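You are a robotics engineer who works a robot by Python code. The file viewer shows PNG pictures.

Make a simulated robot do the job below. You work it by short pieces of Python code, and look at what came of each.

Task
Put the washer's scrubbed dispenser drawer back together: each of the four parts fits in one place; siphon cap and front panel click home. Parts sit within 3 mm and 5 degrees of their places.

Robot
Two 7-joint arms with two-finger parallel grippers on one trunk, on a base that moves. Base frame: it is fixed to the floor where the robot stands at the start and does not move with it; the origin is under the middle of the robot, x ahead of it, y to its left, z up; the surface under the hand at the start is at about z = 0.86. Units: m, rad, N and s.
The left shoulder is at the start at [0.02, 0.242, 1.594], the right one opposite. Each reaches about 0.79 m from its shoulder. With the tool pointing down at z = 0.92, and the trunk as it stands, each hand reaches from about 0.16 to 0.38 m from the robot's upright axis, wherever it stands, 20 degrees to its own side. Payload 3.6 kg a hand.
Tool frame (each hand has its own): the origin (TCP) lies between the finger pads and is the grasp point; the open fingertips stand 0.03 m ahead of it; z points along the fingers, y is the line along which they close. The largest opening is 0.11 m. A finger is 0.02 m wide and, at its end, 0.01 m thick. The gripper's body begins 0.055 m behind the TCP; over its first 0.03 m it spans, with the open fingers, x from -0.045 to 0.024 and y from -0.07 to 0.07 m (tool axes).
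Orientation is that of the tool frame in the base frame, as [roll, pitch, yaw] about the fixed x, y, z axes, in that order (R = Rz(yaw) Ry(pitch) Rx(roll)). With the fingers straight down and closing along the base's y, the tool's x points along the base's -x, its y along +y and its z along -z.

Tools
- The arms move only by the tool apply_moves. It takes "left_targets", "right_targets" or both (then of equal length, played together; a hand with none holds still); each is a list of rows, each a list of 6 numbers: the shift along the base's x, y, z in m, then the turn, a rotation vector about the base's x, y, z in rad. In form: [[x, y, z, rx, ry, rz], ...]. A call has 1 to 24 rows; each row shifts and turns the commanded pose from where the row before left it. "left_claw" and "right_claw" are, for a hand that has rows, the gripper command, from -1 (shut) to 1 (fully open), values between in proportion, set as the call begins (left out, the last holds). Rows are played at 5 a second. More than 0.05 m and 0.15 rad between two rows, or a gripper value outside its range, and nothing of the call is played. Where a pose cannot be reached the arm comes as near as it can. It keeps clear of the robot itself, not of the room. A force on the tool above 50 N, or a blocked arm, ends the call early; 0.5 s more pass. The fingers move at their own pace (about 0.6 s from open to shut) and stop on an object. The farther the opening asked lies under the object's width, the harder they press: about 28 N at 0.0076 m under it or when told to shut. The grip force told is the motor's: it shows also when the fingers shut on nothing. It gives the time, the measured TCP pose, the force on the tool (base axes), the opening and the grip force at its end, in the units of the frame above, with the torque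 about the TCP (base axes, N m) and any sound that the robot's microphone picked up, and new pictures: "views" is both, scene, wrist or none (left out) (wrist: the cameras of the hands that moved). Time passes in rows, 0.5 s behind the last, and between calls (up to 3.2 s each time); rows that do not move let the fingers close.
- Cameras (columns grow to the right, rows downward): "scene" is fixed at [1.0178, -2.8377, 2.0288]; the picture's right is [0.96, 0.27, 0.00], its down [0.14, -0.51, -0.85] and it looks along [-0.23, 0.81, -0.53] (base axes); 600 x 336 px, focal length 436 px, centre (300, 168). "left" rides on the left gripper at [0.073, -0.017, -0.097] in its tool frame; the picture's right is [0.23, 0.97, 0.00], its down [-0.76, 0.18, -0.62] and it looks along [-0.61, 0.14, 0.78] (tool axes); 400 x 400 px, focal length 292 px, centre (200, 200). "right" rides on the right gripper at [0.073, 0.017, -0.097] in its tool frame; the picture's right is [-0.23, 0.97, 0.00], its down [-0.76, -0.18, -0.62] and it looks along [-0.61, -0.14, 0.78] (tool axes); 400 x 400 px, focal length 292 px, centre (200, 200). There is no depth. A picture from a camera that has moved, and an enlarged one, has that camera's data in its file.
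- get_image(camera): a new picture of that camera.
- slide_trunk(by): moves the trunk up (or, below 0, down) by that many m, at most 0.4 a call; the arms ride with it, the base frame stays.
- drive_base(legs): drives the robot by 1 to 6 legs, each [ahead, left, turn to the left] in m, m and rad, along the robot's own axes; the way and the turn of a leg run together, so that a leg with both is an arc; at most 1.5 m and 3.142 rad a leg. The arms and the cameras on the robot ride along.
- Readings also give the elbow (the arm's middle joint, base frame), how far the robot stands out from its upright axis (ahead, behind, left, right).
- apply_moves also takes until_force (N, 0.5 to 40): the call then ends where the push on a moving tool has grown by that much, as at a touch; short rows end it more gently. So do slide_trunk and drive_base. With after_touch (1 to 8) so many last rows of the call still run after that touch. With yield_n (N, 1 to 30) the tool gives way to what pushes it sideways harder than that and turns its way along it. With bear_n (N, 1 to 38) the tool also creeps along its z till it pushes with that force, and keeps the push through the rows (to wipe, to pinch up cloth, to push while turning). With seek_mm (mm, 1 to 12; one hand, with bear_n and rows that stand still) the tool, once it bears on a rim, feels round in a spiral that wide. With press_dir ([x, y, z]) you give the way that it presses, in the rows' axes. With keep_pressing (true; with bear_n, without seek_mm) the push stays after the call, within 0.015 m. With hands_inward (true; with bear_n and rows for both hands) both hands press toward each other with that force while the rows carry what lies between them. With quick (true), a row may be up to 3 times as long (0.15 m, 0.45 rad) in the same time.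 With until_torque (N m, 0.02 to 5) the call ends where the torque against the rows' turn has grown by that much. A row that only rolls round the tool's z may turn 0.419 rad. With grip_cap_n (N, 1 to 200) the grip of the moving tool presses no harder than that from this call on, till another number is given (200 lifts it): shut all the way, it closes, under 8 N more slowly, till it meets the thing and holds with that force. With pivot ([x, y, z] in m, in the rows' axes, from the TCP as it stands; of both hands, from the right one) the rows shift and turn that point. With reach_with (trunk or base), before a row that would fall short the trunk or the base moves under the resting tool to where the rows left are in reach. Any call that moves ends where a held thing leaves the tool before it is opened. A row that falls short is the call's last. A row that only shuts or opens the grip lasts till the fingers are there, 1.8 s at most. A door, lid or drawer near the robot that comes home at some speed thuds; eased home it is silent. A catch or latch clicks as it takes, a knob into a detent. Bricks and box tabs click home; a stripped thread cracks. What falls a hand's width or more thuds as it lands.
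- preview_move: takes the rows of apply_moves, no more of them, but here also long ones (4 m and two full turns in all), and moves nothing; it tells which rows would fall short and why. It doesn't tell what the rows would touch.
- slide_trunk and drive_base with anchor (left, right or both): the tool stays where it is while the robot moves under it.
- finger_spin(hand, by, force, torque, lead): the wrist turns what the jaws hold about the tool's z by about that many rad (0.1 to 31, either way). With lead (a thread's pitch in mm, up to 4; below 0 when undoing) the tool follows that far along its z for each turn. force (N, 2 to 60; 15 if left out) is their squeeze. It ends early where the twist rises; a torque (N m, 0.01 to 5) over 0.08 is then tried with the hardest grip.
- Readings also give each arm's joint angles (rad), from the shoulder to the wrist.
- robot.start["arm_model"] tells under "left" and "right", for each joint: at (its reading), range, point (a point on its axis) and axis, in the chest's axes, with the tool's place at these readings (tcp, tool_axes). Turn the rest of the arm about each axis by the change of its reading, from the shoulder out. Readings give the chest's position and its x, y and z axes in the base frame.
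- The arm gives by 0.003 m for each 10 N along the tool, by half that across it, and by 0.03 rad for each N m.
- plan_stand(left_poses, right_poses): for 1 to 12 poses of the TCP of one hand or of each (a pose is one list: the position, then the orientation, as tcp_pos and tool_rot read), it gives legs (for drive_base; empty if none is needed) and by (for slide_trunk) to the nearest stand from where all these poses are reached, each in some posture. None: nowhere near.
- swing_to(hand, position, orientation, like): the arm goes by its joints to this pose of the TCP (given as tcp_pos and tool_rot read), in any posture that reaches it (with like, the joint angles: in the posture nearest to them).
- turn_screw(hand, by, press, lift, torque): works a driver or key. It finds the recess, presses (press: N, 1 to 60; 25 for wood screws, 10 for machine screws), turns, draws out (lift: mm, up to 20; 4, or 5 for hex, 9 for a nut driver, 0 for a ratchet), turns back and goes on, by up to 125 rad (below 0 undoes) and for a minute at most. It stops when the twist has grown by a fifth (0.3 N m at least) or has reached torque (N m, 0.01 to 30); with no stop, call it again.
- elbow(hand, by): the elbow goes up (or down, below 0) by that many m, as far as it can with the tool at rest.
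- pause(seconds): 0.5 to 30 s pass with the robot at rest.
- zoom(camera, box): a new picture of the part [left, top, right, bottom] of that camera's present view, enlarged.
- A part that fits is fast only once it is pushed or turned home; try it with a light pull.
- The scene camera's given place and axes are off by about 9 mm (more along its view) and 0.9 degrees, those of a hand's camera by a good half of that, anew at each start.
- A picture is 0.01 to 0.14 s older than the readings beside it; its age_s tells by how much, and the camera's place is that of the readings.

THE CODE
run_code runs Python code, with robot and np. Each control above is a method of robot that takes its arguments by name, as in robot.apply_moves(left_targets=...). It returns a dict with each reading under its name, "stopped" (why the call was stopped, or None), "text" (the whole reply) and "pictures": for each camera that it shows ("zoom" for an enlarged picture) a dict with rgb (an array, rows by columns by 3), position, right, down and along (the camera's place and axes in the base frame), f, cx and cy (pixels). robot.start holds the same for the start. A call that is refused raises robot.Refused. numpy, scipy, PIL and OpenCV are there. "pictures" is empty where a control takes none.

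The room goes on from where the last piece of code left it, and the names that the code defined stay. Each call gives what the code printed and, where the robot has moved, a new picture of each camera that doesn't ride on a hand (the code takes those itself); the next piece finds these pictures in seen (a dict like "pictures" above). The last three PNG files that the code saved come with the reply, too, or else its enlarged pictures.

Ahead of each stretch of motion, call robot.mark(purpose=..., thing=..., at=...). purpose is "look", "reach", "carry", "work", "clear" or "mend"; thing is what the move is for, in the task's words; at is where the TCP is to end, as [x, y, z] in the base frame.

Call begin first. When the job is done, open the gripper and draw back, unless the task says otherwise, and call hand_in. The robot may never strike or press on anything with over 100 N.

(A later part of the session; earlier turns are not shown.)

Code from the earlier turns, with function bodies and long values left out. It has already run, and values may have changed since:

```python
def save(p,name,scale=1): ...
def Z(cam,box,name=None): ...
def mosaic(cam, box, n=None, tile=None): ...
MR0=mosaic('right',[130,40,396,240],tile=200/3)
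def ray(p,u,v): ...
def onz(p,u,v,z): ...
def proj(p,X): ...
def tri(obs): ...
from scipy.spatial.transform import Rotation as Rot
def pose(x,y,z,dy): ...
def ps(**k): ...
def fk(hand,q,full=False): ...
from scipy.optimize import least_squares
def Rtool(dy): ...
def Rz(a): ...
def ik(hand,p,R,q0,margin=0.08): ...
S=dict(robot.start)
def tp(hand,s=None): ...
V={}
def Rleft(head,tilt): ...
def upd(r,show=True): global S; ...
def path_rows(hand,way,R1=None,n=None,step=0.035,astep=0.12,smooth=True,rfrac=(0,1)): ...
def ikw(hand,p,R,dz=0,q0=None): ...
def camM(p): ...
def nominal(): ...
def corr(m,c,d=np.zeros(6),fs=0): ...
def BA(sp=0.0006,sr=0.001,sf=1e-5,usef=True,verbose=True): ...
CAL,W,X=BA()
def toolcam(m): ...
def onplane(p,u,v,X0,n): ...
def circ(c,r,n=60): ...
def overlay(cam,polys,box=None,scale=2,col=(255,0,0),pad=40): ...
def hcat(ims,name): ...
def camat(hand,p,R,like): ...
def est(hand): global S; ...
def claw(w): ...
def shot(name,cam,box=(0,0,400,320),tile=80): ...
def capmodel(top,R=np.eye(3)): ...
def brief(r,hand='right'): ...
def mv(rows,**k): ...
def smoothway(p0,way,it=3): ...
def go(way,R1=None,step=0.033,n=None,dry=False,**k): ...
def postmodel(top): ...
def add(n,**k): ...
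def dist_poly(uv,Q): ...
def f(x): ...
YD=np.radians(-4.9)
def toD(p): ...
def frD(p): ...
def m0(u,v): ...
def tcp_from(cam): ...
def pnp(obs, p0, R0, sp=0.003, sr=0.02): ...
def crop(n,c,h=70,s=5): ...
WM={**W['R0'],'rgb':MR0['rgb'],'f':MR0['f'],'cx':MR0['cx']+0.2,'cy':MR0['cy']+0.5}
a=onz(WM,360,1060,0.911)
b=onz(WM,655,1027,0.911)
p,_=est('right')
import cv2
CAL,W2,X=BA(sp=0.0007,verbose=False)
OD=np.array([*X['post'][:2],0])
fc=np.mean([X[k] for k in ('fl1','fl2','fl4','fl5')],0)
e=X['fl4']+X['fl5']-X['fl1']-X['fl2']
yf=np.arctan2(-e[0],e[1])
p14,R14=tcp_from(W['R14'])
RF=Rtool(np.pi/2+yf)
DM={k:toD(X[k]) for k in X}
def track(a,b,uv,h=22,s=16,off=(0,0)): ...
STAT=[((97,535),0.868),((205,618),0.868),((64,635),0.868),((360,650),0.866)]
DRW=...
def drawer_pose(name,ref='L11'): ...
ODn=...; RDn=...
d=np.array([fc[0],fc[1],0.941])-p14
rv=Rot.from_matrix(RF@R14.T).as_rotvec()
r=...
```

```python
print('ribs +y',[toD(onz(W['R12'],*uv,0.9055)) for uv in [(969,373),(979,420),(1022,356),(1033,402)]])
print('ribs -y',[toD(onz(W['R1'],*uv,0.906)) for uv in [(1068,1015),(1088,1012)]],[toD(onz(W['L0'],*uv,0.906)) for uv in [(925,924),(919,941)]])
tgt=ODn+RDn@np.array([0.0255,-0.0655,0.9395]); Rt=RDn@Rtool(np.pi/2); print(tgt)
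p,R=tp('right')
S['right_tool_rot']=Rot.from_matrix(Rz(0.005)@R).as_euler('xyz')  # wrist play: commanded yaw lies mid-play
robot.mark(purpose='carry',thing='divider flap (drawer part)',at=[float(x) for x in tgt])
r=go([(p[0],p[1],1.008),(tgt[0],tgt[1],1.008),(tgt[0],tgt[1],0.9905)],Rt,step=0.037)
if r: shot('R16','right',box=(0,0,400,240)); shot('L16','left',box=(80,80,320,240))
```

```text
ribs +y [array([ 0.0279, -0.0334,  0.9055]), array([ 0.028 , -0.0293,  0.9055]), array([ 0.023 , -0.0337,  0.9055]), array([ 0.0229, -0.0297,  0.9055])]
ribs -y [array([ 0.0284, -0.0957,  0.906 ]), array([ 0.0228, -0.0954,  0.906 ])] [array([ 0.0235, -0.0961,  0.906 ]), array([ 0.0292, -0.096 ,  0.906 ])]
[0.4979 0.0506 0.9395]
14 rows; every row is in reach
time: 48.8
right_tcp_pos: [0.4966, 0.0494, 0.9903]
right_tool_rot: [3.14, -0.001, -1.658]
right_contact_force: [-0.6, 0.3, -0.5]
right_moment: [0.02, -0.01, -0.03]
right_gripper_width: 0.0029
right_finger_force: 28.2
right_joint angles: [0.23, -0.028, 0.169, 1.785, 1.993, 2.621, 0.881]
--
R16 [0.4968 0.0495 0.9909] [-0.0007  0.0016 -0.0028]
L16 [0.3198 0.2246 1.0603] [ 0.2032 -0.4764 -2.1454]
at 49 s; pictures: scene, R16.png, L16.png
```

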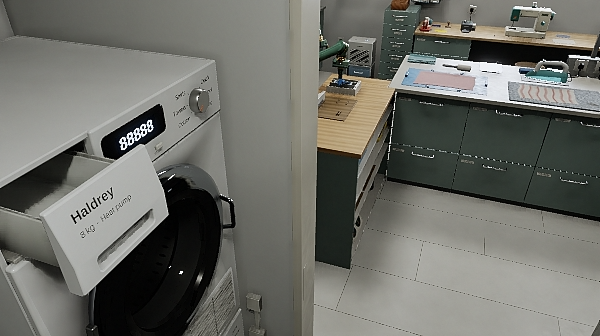

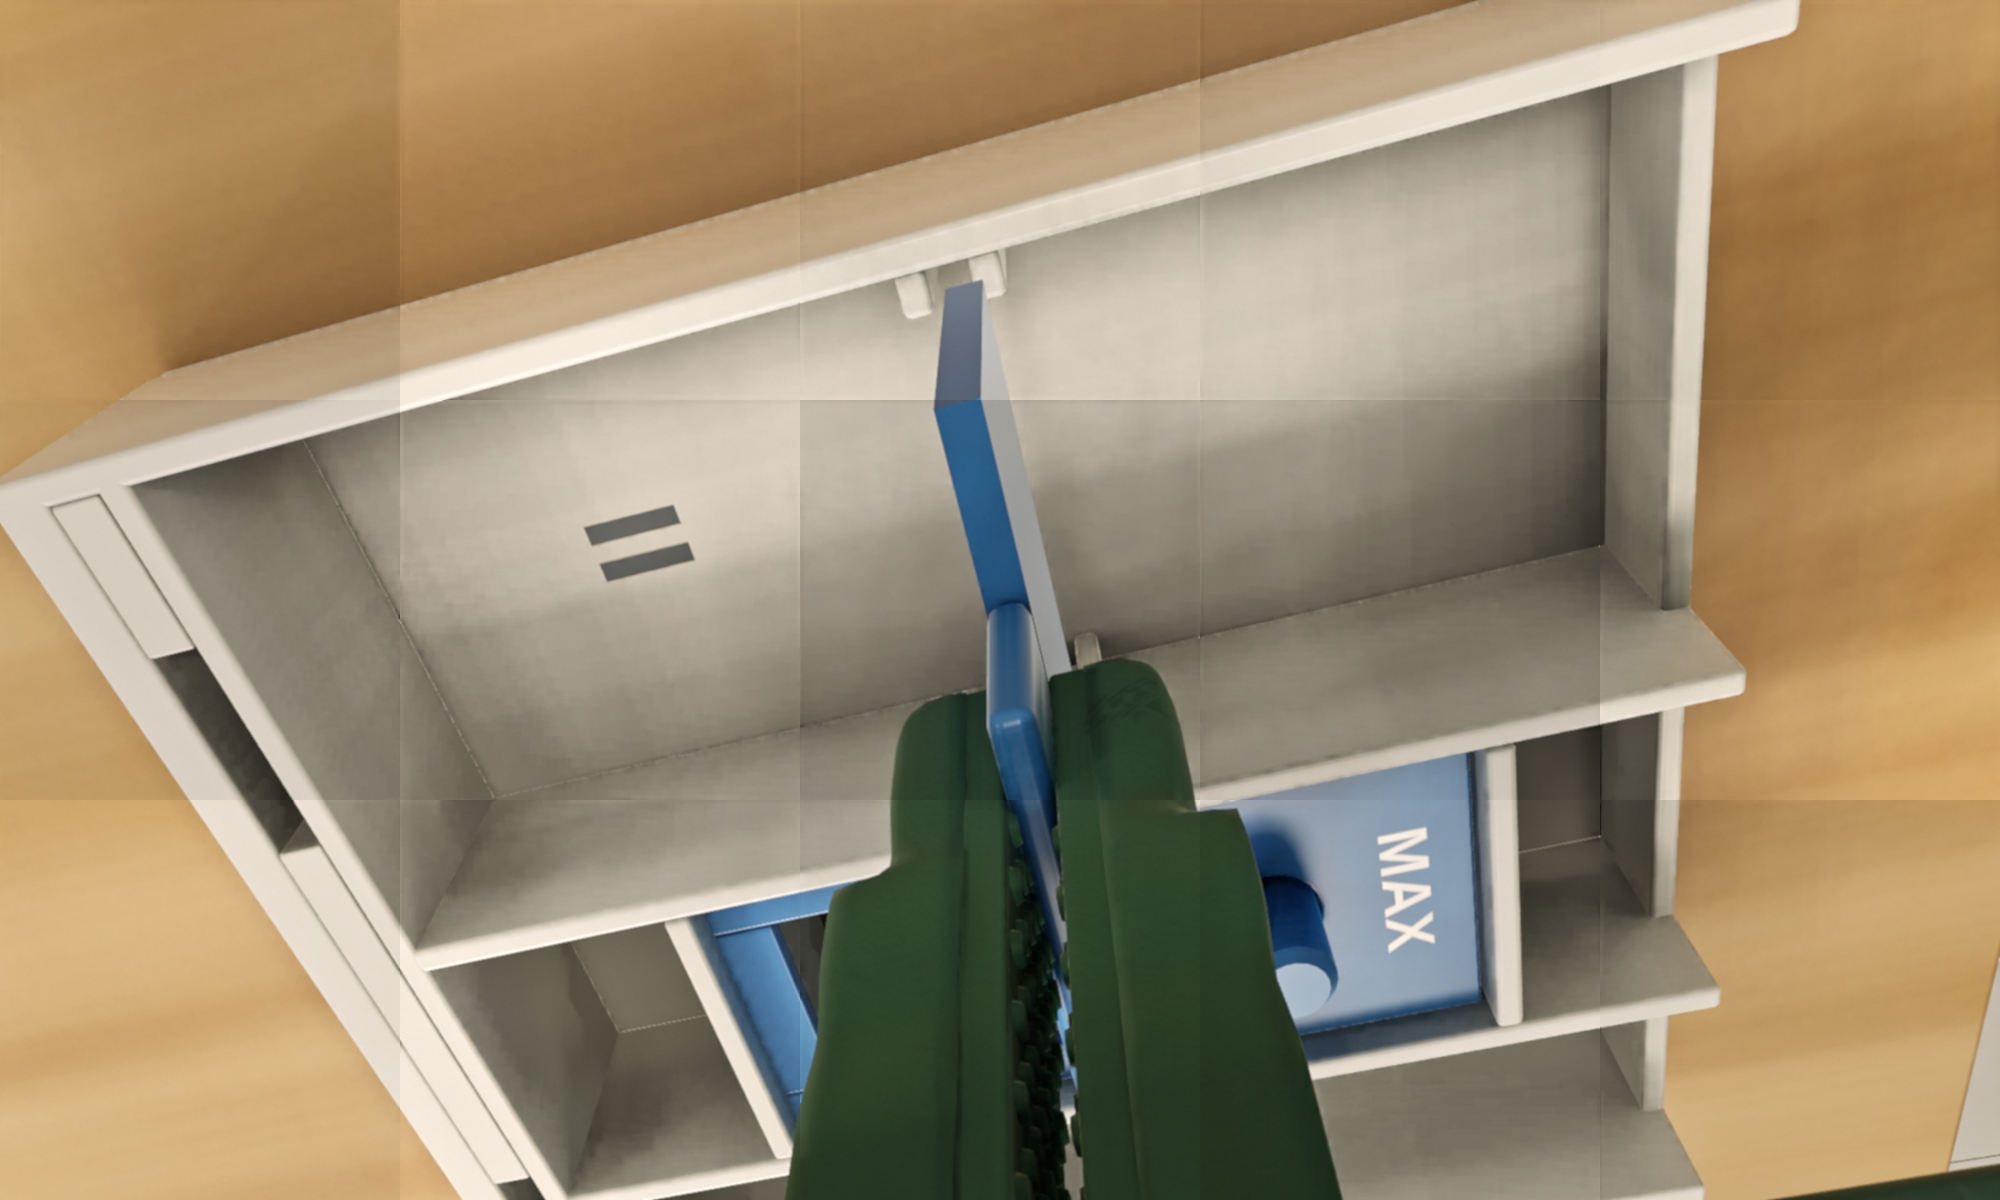

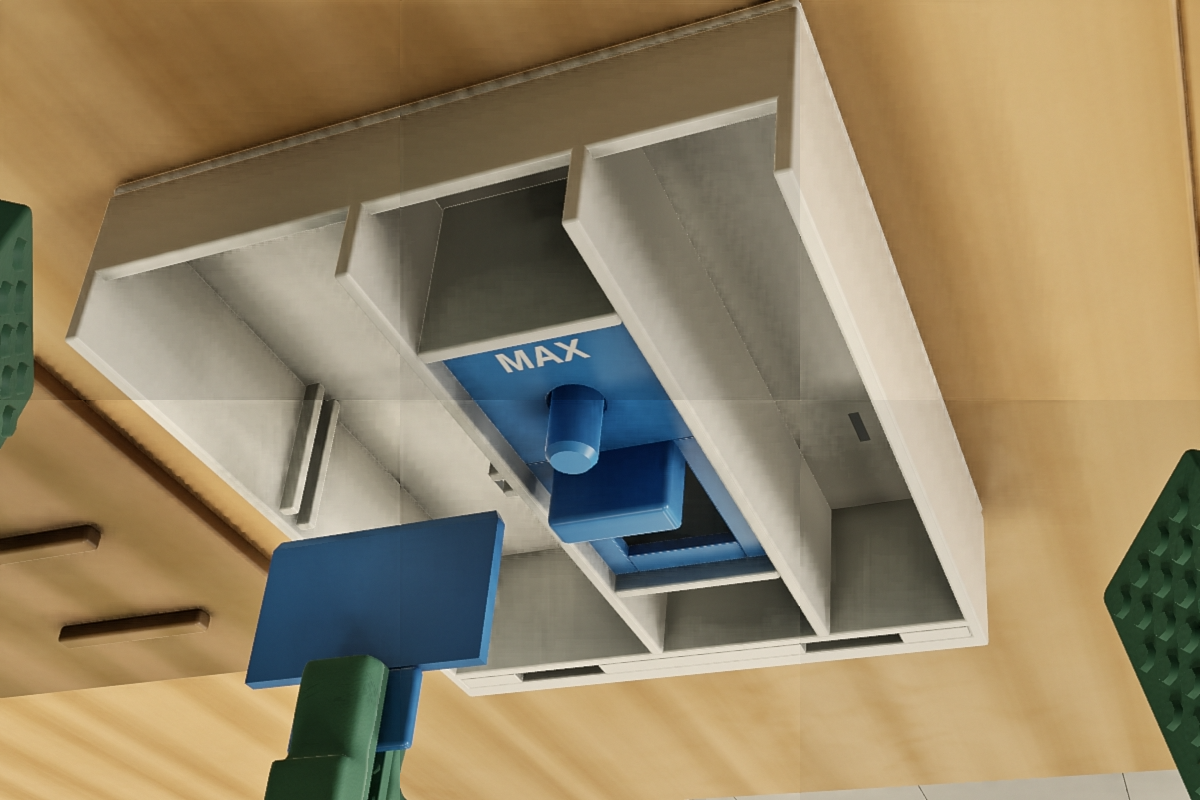

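```python
def inD(c): 
    M=RDn.T@camM(c); return {**c,'position':RDn.T@(c['position']-ODn),'right':M[:,0],'down':M[:,1],'along':M[:,2]}
def refine(c,obs,sp=0.0008,sr=0.0015):
    def f(x):
        cc=corr(c,np.zeros(6),x); return np.r_[np.concatenate([proj(cc,DM[k])-uv for k,uv in obs.items()]),x[:3]/sp,x[3:]/sr]
    s=least_squares(f,np.zeros(6),x_scale=1e-3,loss='soft_l1',f_scale=1.5); print('cam',s.x,'res',s.fun[:-6].round(1)); return corr(c,np.zeros(6),s.x)
STAT=[((97,535),0.868),((205,618),0.868),((64,635),0.868)]
ODn_,RDn_=drawer_pose('L16')
cl=inD(W['L14']); cl['rgb']=V['L16']['rgb']
cr=refine(inD(W['R16']),{'IIa':(632.5,525.3),'IIb':(647.3,561.5),'f4':(497,798),'f9':(1603,546),'f10':(1601,836),'f12':(620,1032),'s1a':(194,648),'s1b':(153,658),'s1c':(281,854),'s1d':(319,846),'s2a':(529,1179),'s2b':(496,1185)})
hw=0.03555
FM={'fl1':(-.002,-hw,0),'fl2':(.002,-hw,0),'fl4':(-.002,hw,0),'fl5':(.002,hw,0),'a':(-.002,-hw,-.042),'b':(.002,-hw,-.042),'c':(-.002,hw,-.042),'d':(.002,hw,-.042)}
obs=[(cr,FM[k],uv) for k,uv in {'fl1':(981,399),'fl2':(934,410),'a':(982,281),'b':(946,290)}.items()]+[(cl,FM[k],uv) for k,uv in {'fl1':(245,684),'fl2':(253,689),'fl4':(479,657),'fl5':(487,664),'a':(274,549),'c':(498,517),'d':(505,524)}.items()]
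pf,Rf=pnp(obs,np.array([0.025,-0.066,0.96]),np.eye(3)); print(pf,Rot.from_matrix(Rf).as_rotvec()); print({k:pf+Rf@np.array(FM[k]) for k in 'abcd'})
print('tcp',tcp_from(cr)[0],Rot.from_matrix(tcp_from(cr)[1]@Rtool(np.pi/2).T).as_rotvec())
print('ribs -y',[onz(cr,*uv,0.9055) for uv in [(920,273),(931,312),(969,260),(997,252),(895,280)]],'rib +y',[onz(cr,*uv,0.8645) for uv in [(1074,637),(1097,632)]])
print('wall1 inner',[onz(cr,*uv,0.909) for uv in [(131,487),(1690,62),(890,284)]],'wall2',[onz(cr,*uv,0.909) for uv in [(416,949),(1735,672)]],[onz(cr,*uv,0.8645) for uv in [(497,798),(1603,546)]])
print('L wall1 floor',[onz(cl,*uv,0.8645) for uv in [(200,273),(300,381),(471,559)]])
```

```text
drawer shift [-0.0011 -0.0011  0.0049] n 3 11 rms 0.25314260430949365
cam [-0.0006  0.0009  0.0004  0.0001  0.0007  0.0018] res [-0.6 -0.1 -0.4 -0.1 -2.3  0.1  1.7 -0.8 -0.7  1.1  1.   2.8 -0.6  1.1
  0.6  0.   1.2  0.6 -0.1 -0.8 -0.6 -0.9  0.7 -1.2]
res [ 0.  -0.4  0.2  0.7  0.1 -0.7 -0.7  0.2 -1.3  0.1 -0.6  1.3  0.   1.8
 -0.7  1.6  0.1 -0.8  1.6 -2.6  1.3 -1.9]
[ 0.0232 -0.0655  0.962 ] [ 0.0036 -0.0007  0.0016]
{'a': array([ 0.0213, -0.1009,  0.9199]), 'b': array([ 0.0253, -0.1009,  0.9199]), 'c': array([ 0.0212, -0.0298,  0.9201]), 'd': array([ 0.0252, -0.0298,  0.9201])}
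tcp [ 0.0237 -0.0657  0.9913] [-0.0008  0.0022 -0.0042]
ribs -y [array([ 0.0288, -0.1003,  0.9055]), array([ 0.0286, -0.0961,  0.9055]), array([ 0.023 , -0.1003,  0.9055]), array([ 0.0198, -0.1004,  0.9055]), array([ 0.0317, -0.1003,  0.9055])] rib +y [array([ 0.0228, -0.0342,  0.8645]), array([ 0.019 , -0.0342,  0.8645])]
wall1 inner [array([ 0.1275, -0.101 ,  0.909 ]), array([-0.0542, -0.1013,  0.909 ]), array([ 0.032 , -0.1007,  0.909 ])] wall2 [array([ 0.1273, -0.0293,  0.909 ]), array([-0.0633, -0.0287,  0.909 ])] [array([ 0.1269, -0.0291,  0.8645]), array([-0.0606, -0.0292,  0.8645])]
L wall1 floor [array([-0.0322, -0.101 ,  0.8645]), array([ 0.0176, -0.1018,  0.8645]), array([ 0.1271, -0.1016,  0.8645])]
at 49 s; pictures: none, as the robot has not moved
```

```python
d=RDn@np.array([0.0021,0.0,0])
r=mv([[d[0],d[1],-0.005,-0.002,0,0],[0,0,-0.004]])
shot('R17','right',box=(0,0,400,240)); shot('L17','left',box=(80,160,240,240))
hcat([crop('R17',(960,290),80,5),crop('L17',(295,120),50,6),crop('L17',(500,90),50,6)],'a.png')
```

```text
time: 49.6
right_tcp_pos: [0.4984, 0.0498, 0.9828]
right_tool_rot: [-3.141, -0.011, -1.655]
right_contact_force: [-0.6, -0.4, -0.5]
right_moment: [0.0, 0.03, 0.02]
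right_gripper_width: 0.0029
right_finger_force: 28.2
right_joint angles: [0.234, -0.054, 0.192, 1.754, 2.014, 2.543, 0.913]
--
R17 [0.498  0.0504 0.9827] [-0.0094  0.0008 -0.0003]
L17 [0.3197 0.2247 1.0603] [ 0.2029 -0.4751 -2.1456]
at 50 s; pictures: scene, R17.png, L17.png, a.png
```

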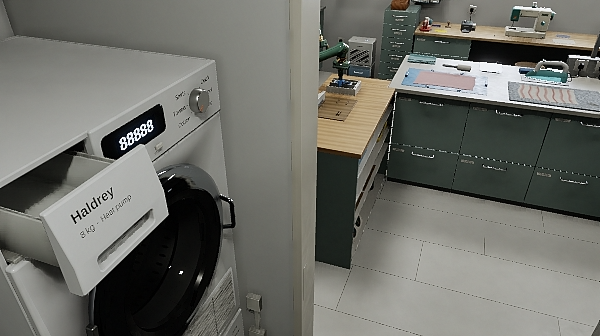

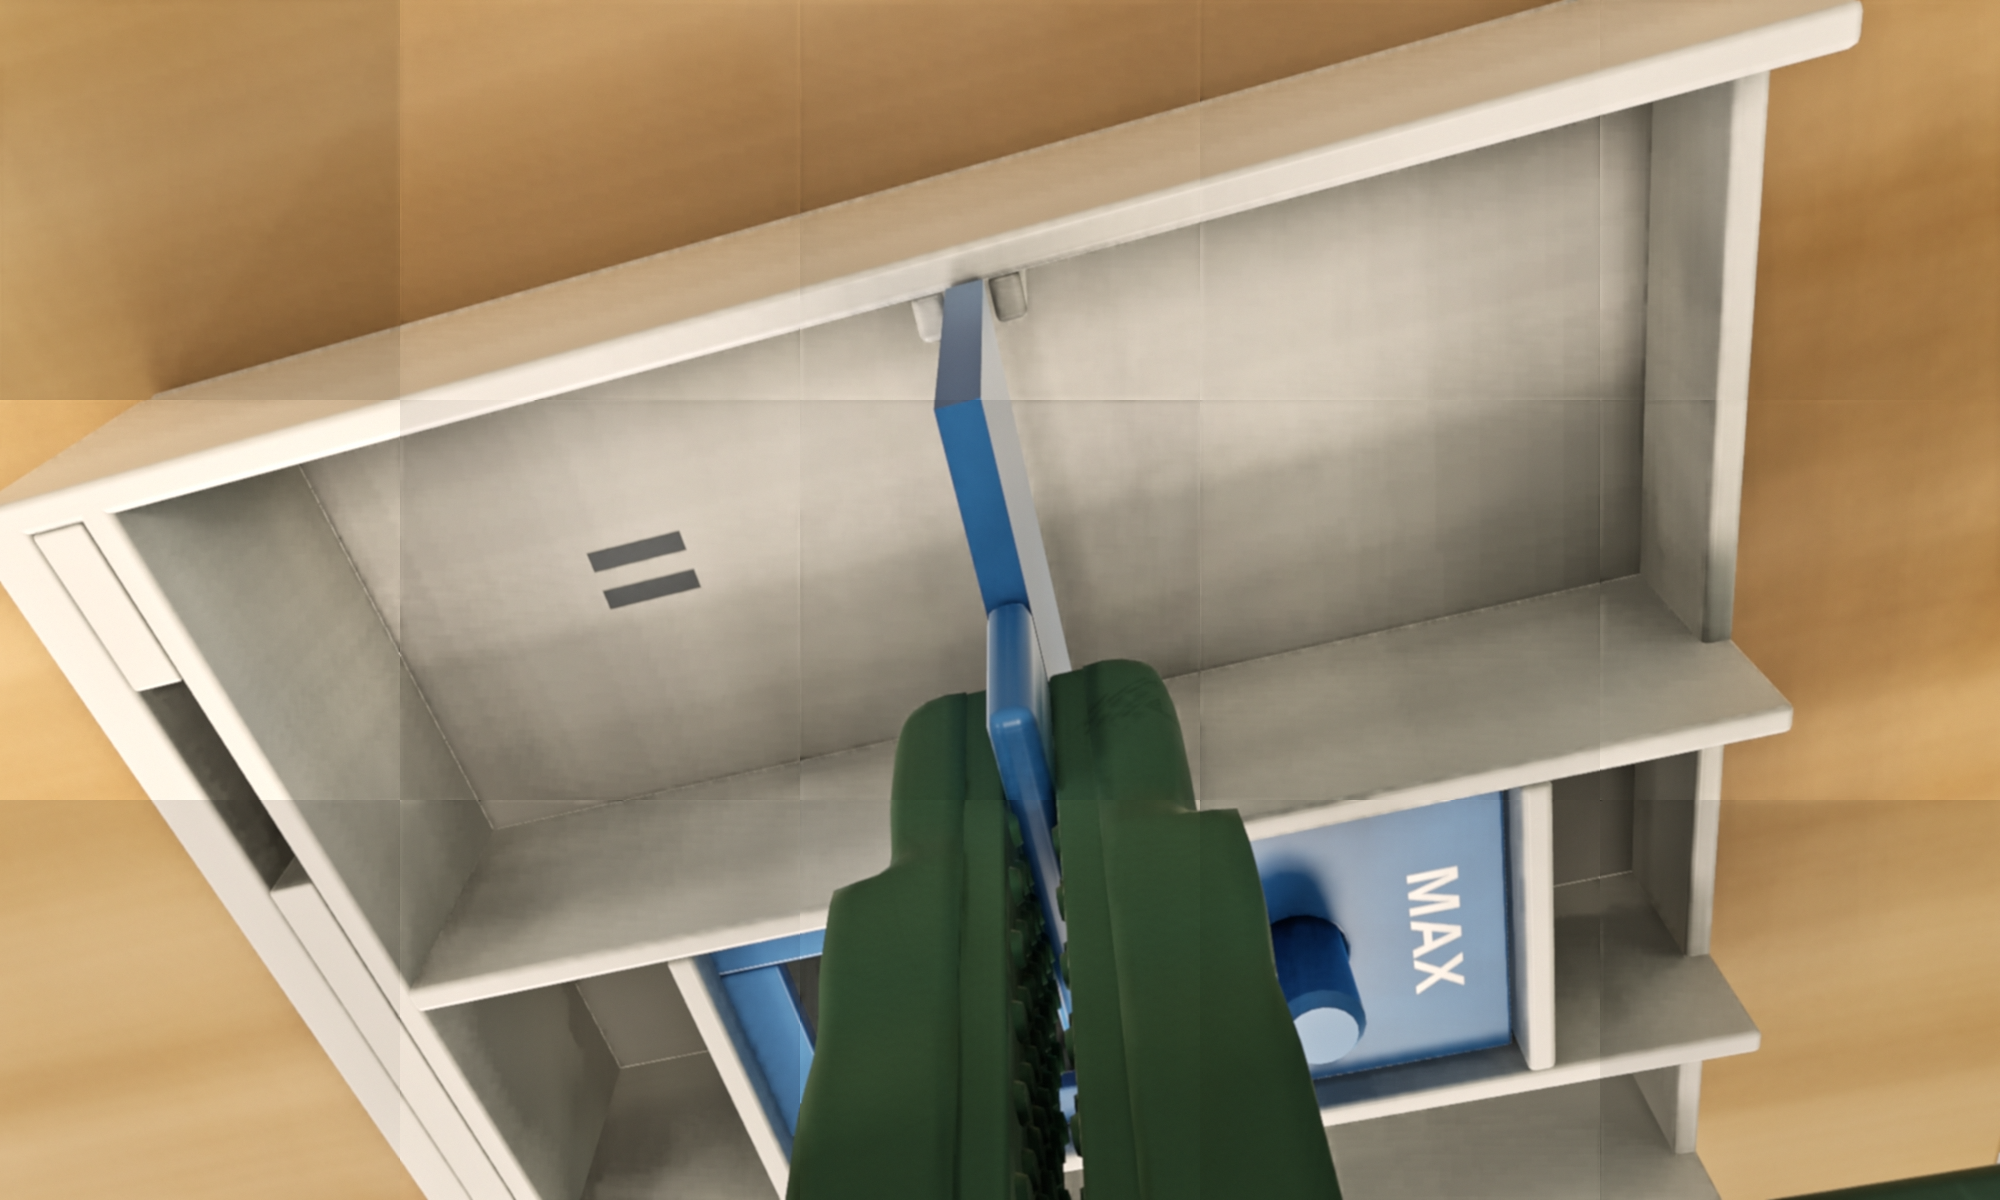

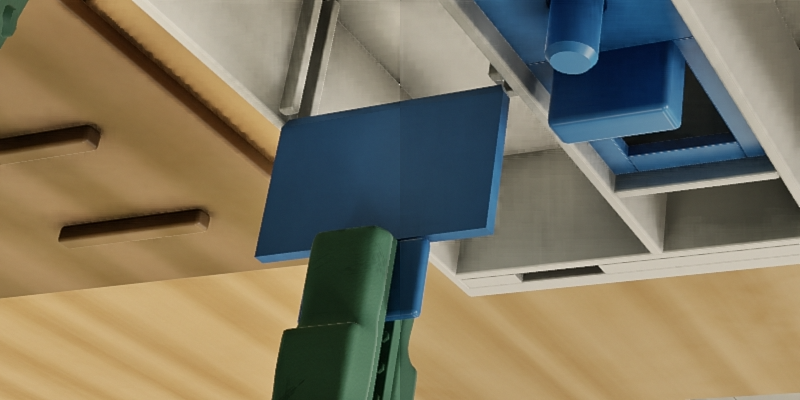

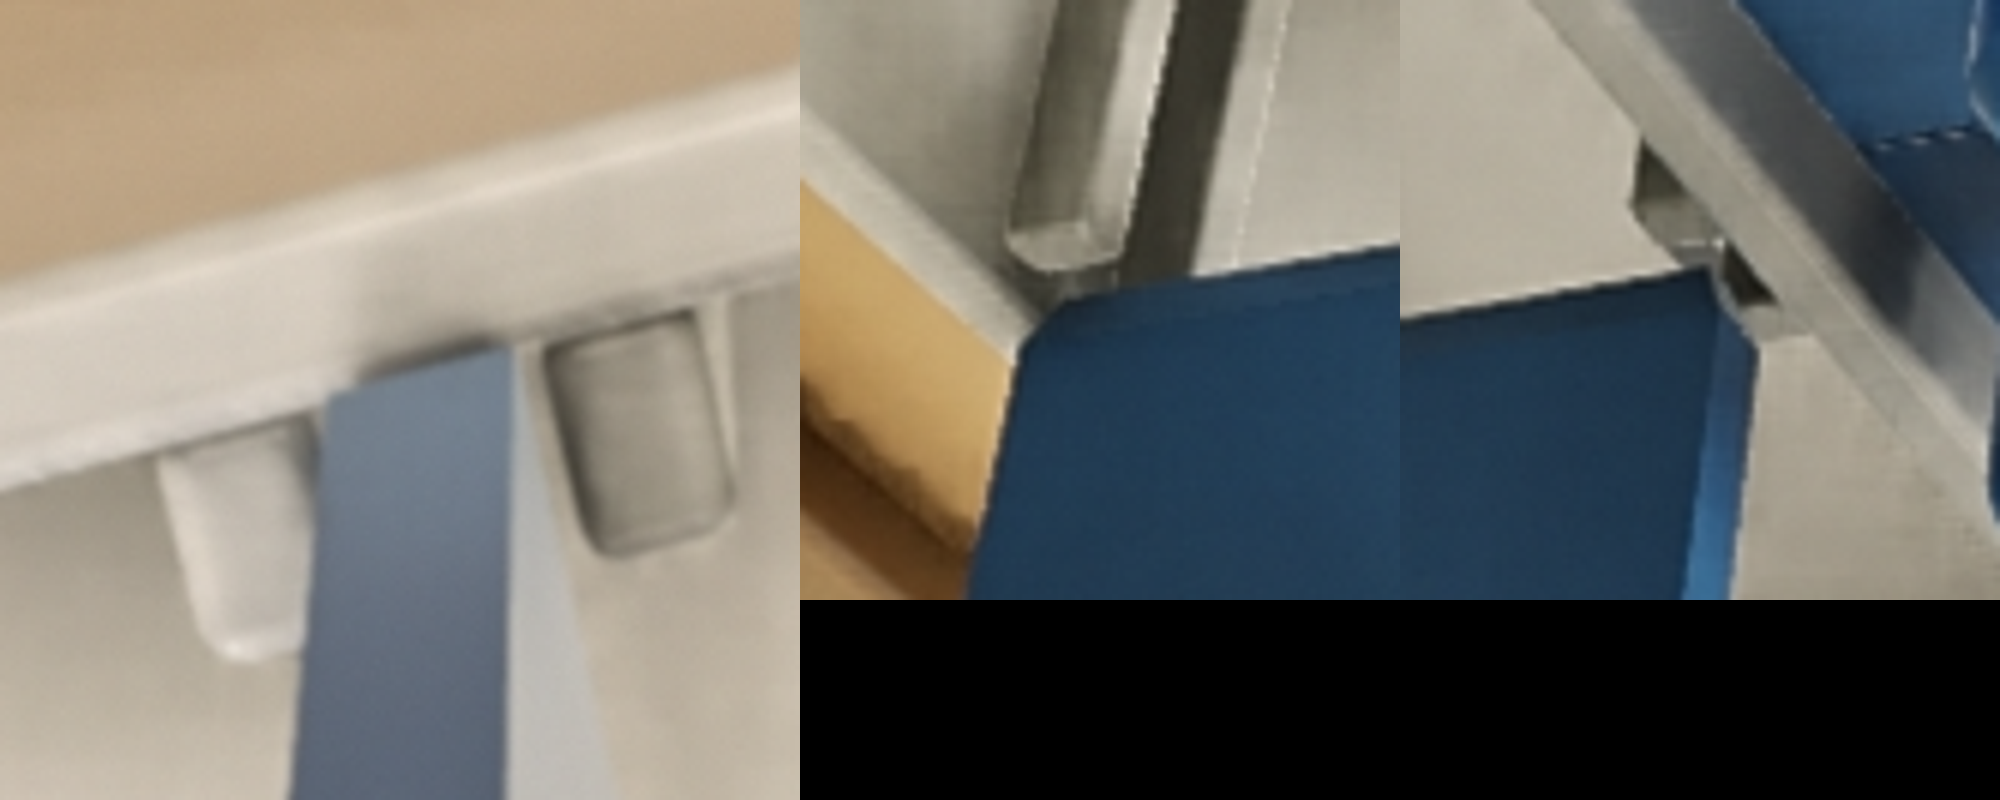

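```python
d=RDn@np.array([0.0,0.0005,0])
rows=[[d[0],d[1],-0.0015,0.003,0,0]]+[[0,0,-0.002]]*3+[[0,0,-0.0045]]*7+[[0,0,-0.002]]*5
r=mv(rows,until_force=5)
shot('R18','right',box=(0,0,400,240)); shot('L18','left',box=(80,80,320,240))
```

```text
time: 53.4
right_tcp_pos: [0.4994, 0.0503, 0.9383]
right_tool_rot: [-3.142, -0.006, -1.655]
right_contact_force: [0.1, 0.2, 1.0]
right_moment: [0.03, -0.03, -0.01]
right_gripper_width: 0.0029
right_finger_force: 27.6
right_joint angles: [0.23, -0.141, 0.291, 1.632, 2.136, 2.239, 1.044]
stopped in row 16 (right hand): the force on the tool changed by as much as was asked; the commanded pose now lies on the row's line, as far along as the tool got
--
R18 [0.4992 0.0511 0.9385] [-0.0067  0.0006 -0.0008]
L18 [0.3195 0.2246 1.0603] [ 0.2034 -0.4763 -2.1454]
at 53 s; pictures: scene, R18.png, L18.png
```

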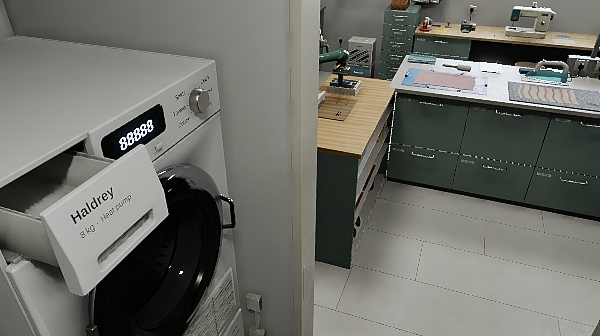

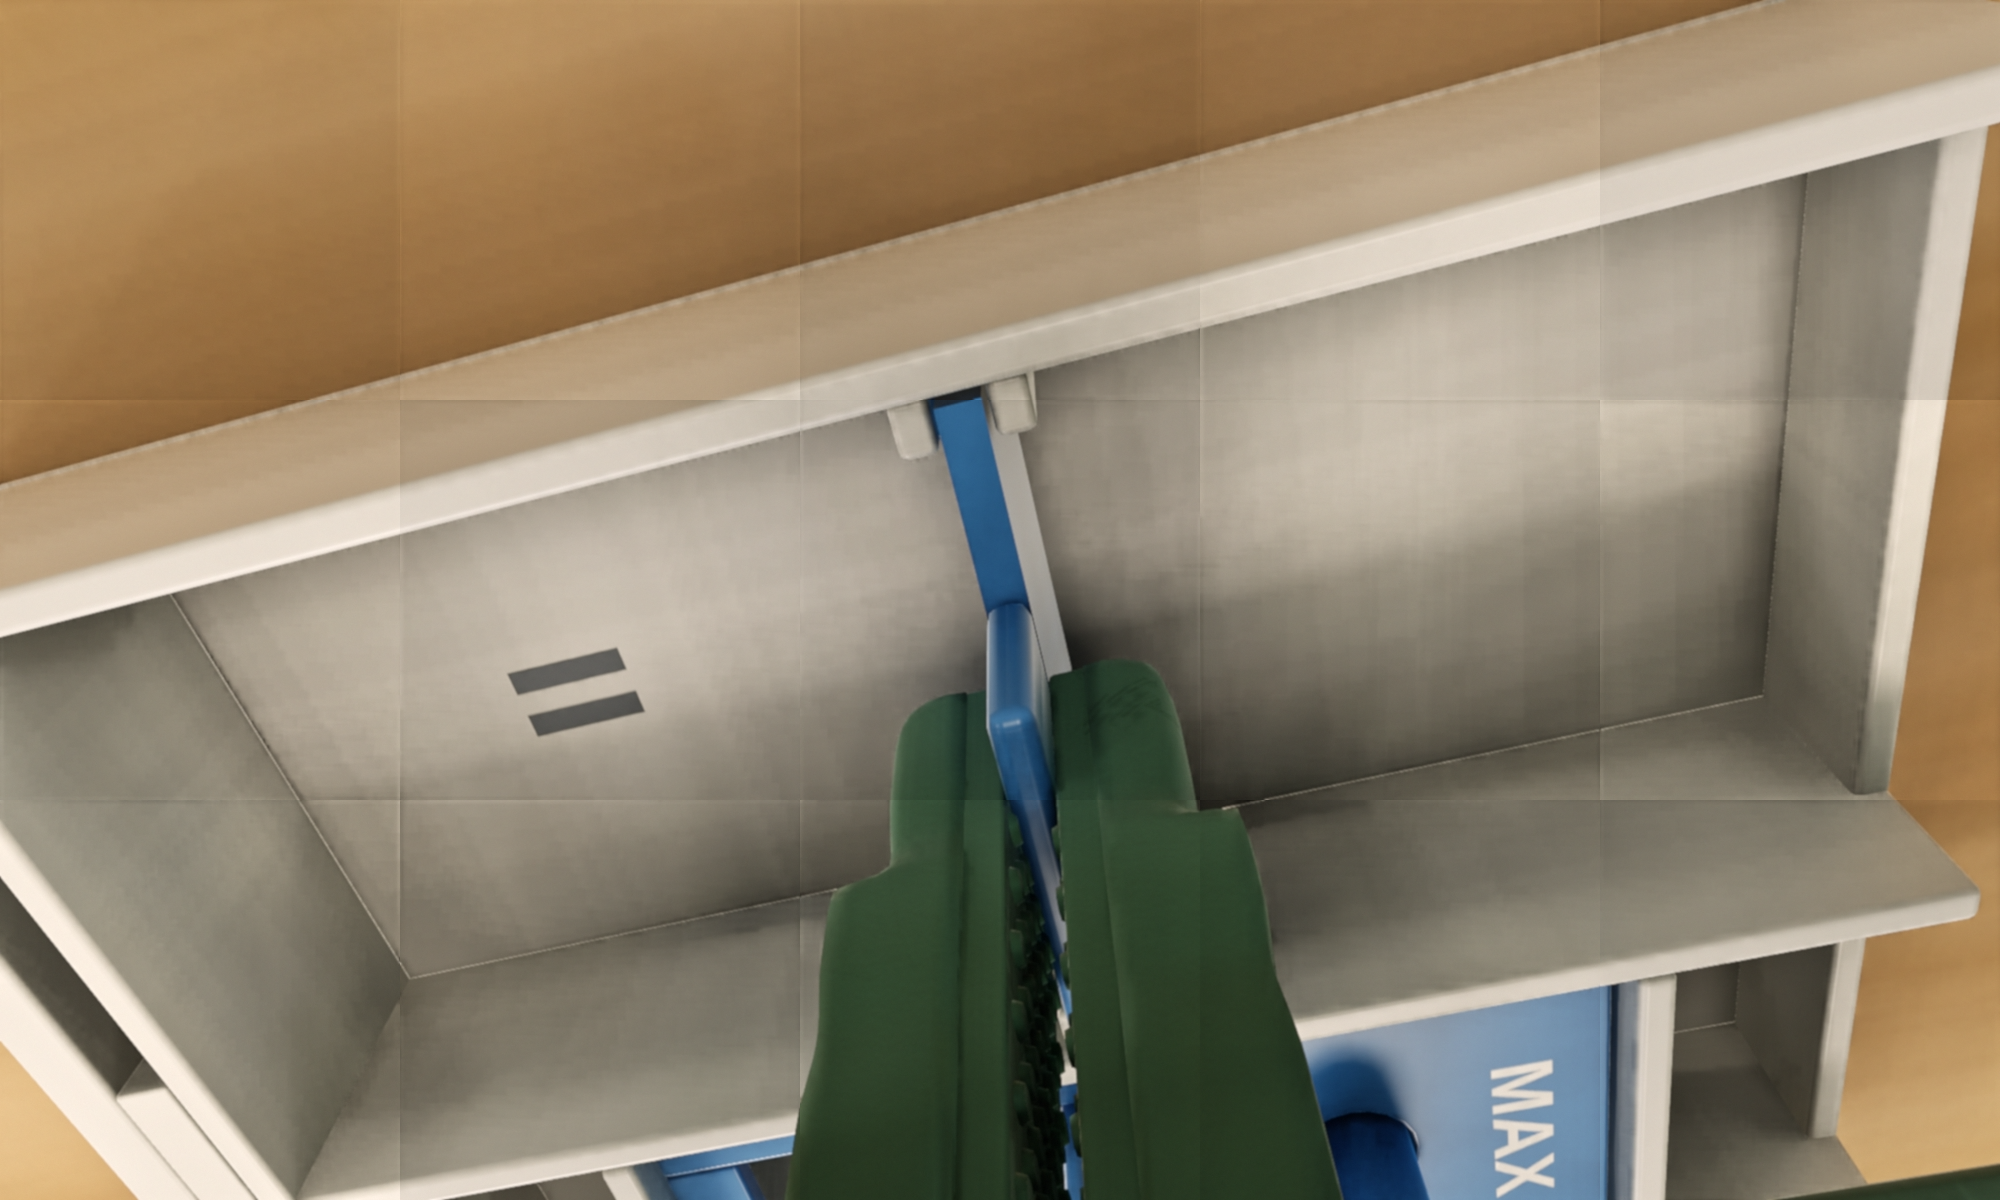

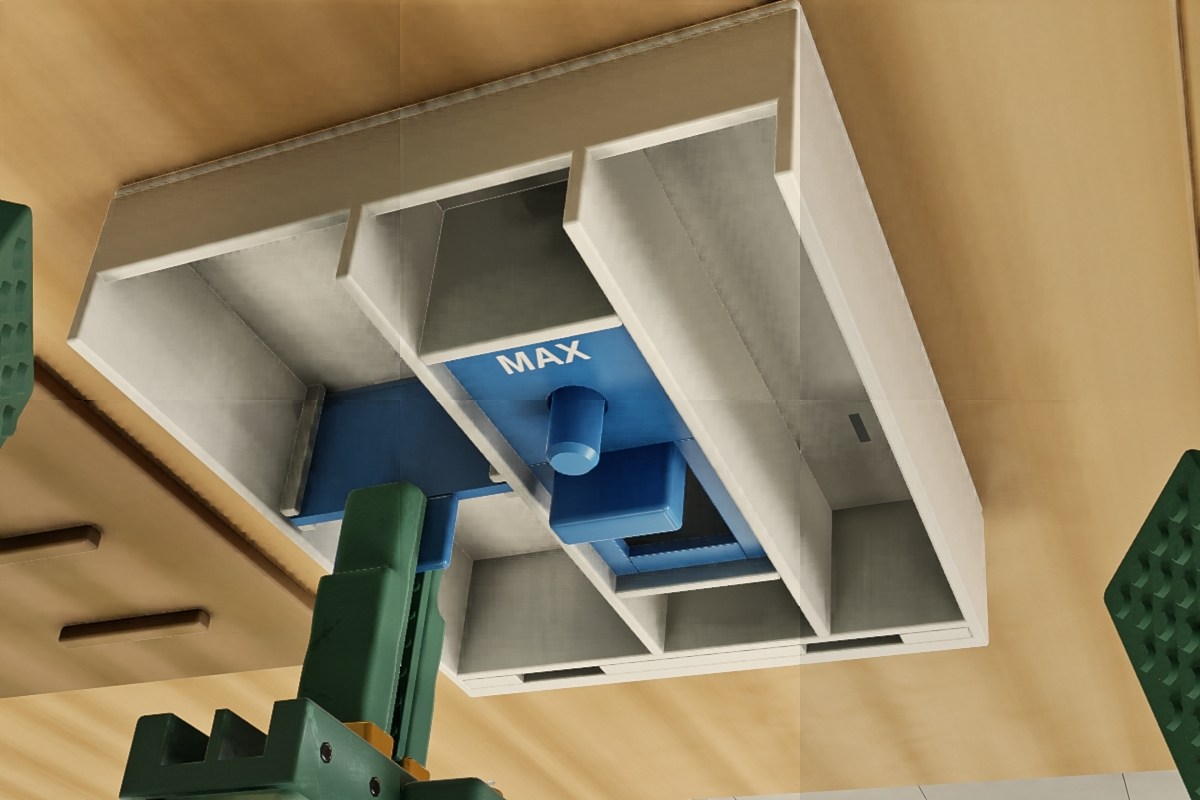

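```python
e=X['br1']-X['br3']; yp=np.arctan2(-e[0],e[1]); RP=Rz(yp); OP=(X['br1']+X['br3'])/2; OP[2]=0; print(OP,np.degrees(yp))
toP=lambda p:RP.T@(p-OP)
WM={**W['R0'],'rgb':MR0['rgb'],'f':MR0['f'],'cx':MR0['cx']+0.2,'cy':MR0['cy']+0.5}
for k in ('br1','br2','br3','br4','tong'): print(k,toP(X[k]))
print('tongue bottoms',[toP(onplane(WM,*uv,X['tong'],RP[:,0])) for uv in [(549,211),(714,184),(1108,123),(1284,96)]])
t=tri([(W['L0'],143,376),(W['L1'],629,948)]); print('tongue +x',toP(t[0]),t[1], toP(onz(W['L0'],143,376,X['tong'][2])),toP(onz(W['L1'],629,948,X['tong'][2])))
def boxm(lo,hi):
    c=[[ (lo,hi)[i][0],(lo,hi)[j][1],(lo,hi)[k][2]] for i in (0,1) for j in (0,1) for k in (0,1)]; c=np.array(c)
    return [c[[0,1,3,2,0]],c[[4,5,7,6,4]],c[[0,4]],c[[1,5]],c[[2,6]],c[[3,7]]]
PB=boxm((0.0152,-0.097,0.869),(0.0312,0.097,0.931))+boxm((0,-0.07,0.917),(0.0152,0.07,0.921))+boxm((0.0008,0.035,0.892),(0.0058,0.065,0.917))+boxm((0.0008,-0.065,0.892),(0.0058,-0.035,0.917))
PW=[OP+b@RP.T for b in PB]
hcat([overlay(W['L0'],PW,box=[0,280,380,640],scale=2.5),overlay(W['L1'],PW,box=[480,850,820,1100],scale=3)],'a.png')
hcat([overlay(W['R8'],PW,box=[1480,500,1900,950],scale=2),overlay(W['R3'],PW,box=[750,150,1300,700],scale=1.7)],'b.png')
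```

```text
[ 0.39   -0.2289  0.    ] -4.959177247333922
br1 [-0.      0.0698  0.9205]
br2 [0.015  0.0695 0.9221]
br3 [ 0.     -0.0698  0.9211]
br4 [ 0.0148 -0.0697  0.9216]
tong [0.0007 0.0648 0.8922]
tongue bottoms [array([ 0.0007, -0.0653,  0.8919]), array([ 0.0007, -0.0351,  0.8911]), array([0.0007, 0.0347, 0.8915]), array([0.0007, 0.0649, 0.8918])]
tongue +x [0.007  0.0644 0.8917] [array([-0. , -0.1]), array([0. , 0.1])] [0.0068 0.0647 0.8922] [0.0067 0.0648 0.8922]
at 53 s; pictures: a.png, b.png
```

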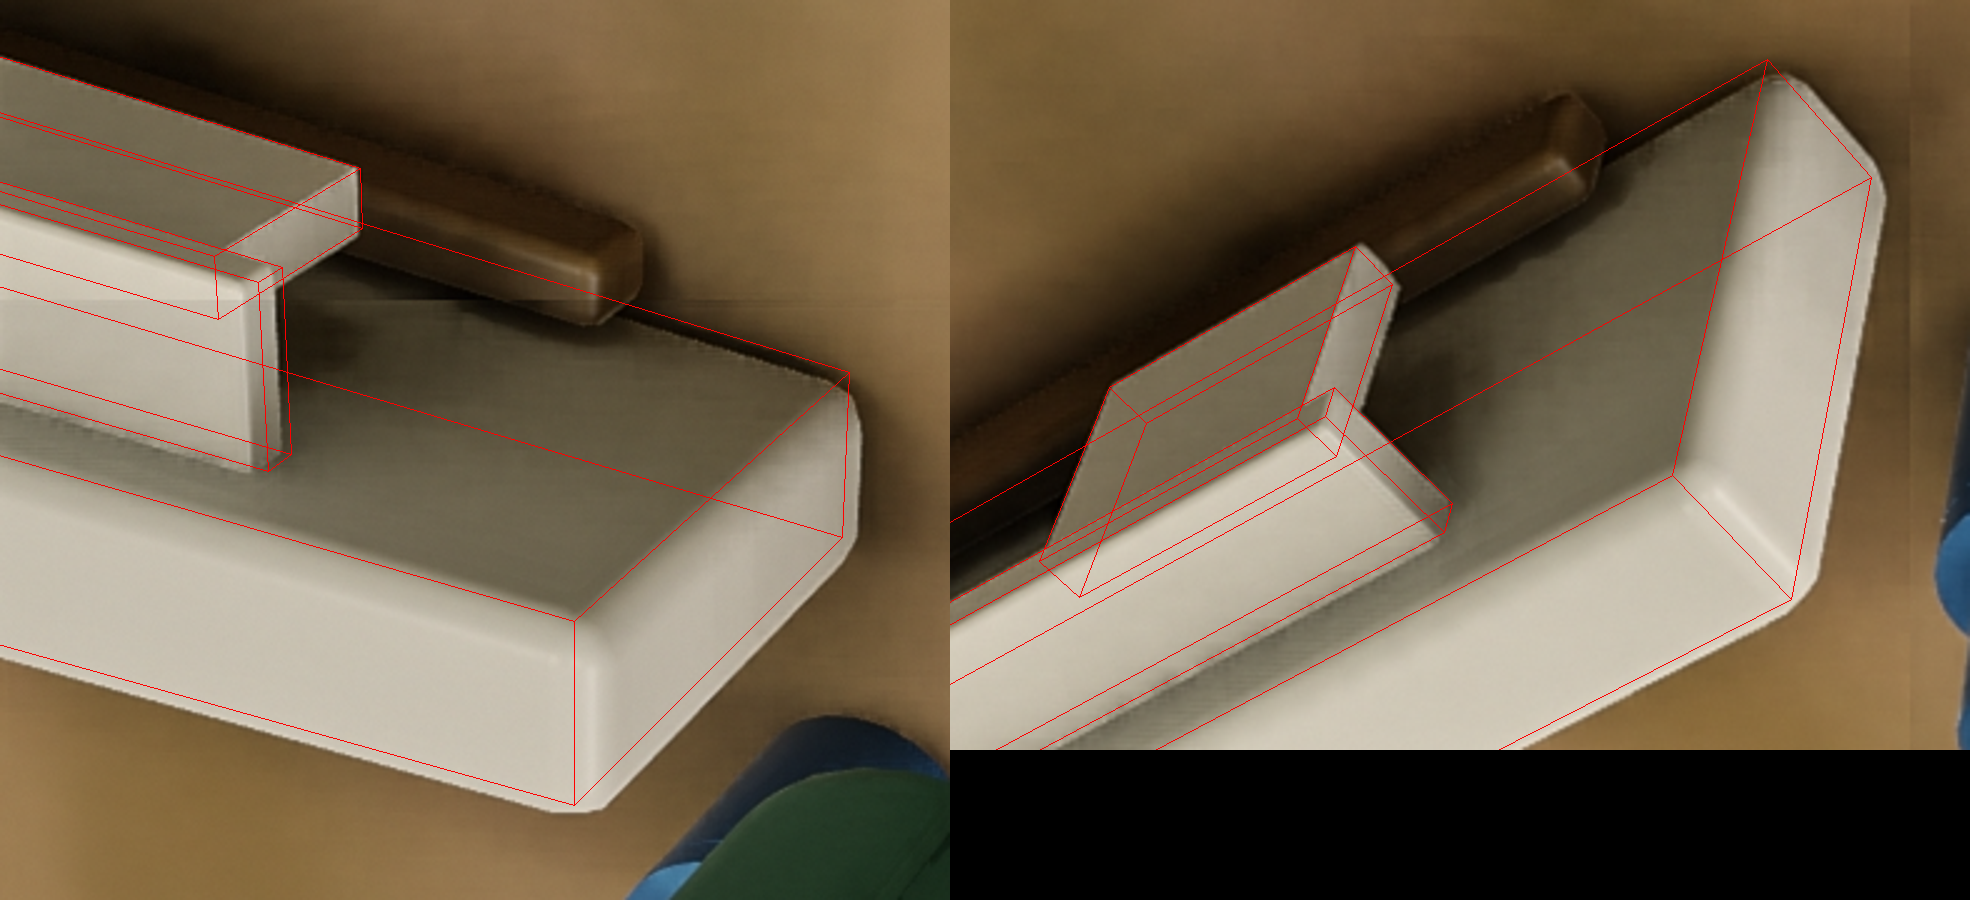

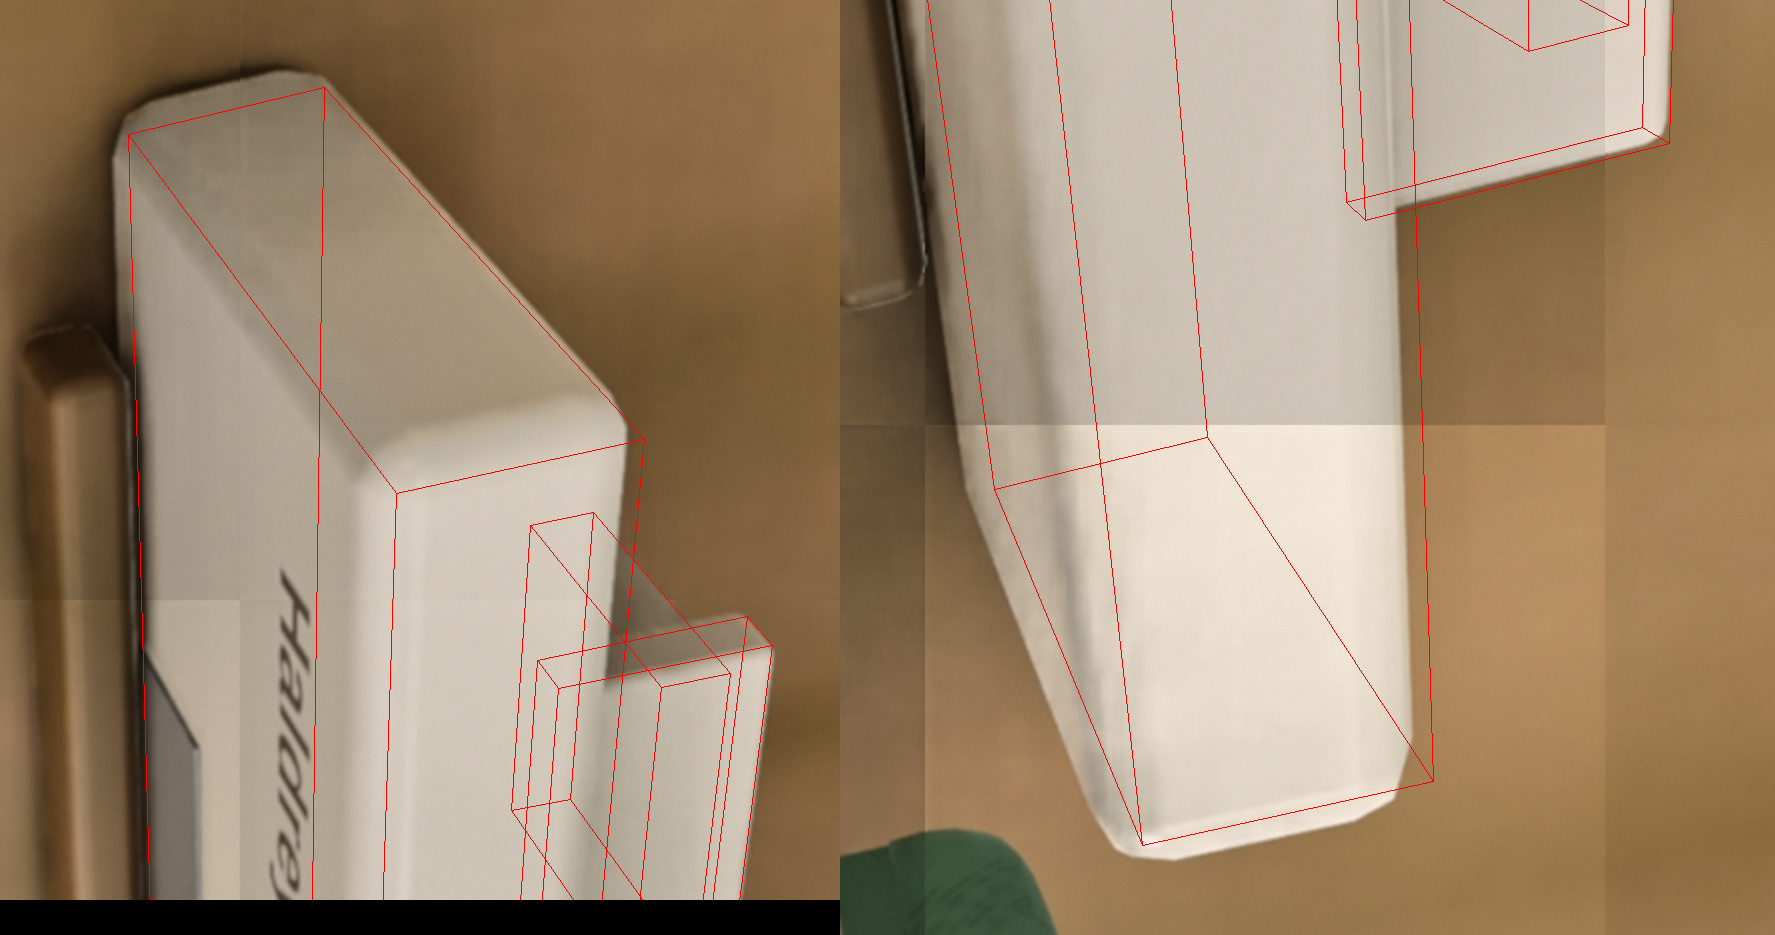

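```python
robot.mark(purpose='clear',thing='divider flap (drawer part)',at=[0.499,0.051,0.9385])
r=mv([[0,0,0]],right_claw=claw(0.030))
p,_=est('right')
gp=OP+RP@np.array([0.0243,0,0.9528]); RPt=RP@Rtool(np.pi/2)
if r['right_gripper_width']>0.02:
    robot.mark(purpose='reach',thing='front panel',at=[float(x) for x in gp])
    r=go([(p[0],p[1],0.99),(gp[0],gp[1]+0.008,0.99),(gp[0],gp[1],0.971)],RPt,step=0.04)
    if r: shot('R19','right',box=(80,0,400,320)); shot('L19','left',box=(80,80,320,240)); ODn,RDn=drawer_pose('L19')
```

```text
time: 54.0
right_tcp_pos: [0.4971, 0.0509, 0.937]
right_tool_rot: [-3.142, -0.006, -1.655]
right_contact_force: [-0.1, -0.5, 0.4]
right_mean force: [0.22, -0.1, 0.4]
right_moment: [-0.02, 0.02, -0.01]
right_gripper_width: 0.0297
right_finger_force: 0.1
right_joint angles: [0.227, -0.143, 0.291, 1.634, 2.136, 2.239, 1.044]
--
10 rows; every row is in reach
time: 56.4
right_tcp_pos: [0.4157, -0.2316, 0.9707]
right_tool_rot: [3.14, 0.002, -1.652]
right_contact_force: [0.0, 0.7, 0.1]
right_moment: [-0.02, 0.0, -0.04]
right_gripper_width: 0.0297
right_finger_force: 0.1
right_joint angles: [-0.168, 0.115, 0.859, 1.981, 2.388, 2.508, 0.398]
--
R19 [ 0.4159 -0.2311  0.9713] [0.0021 0.0018 0.0016]
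L19 [0.3197 0.2248 1.0603] [ 0.2028 -0.4751 -2.1456]
drawer shift [-0.0007 -0.0012  0.0055] n 3 10 rms 0.3204672452071454
at 56 s; pictures: scene, R19.png, L19.png
```

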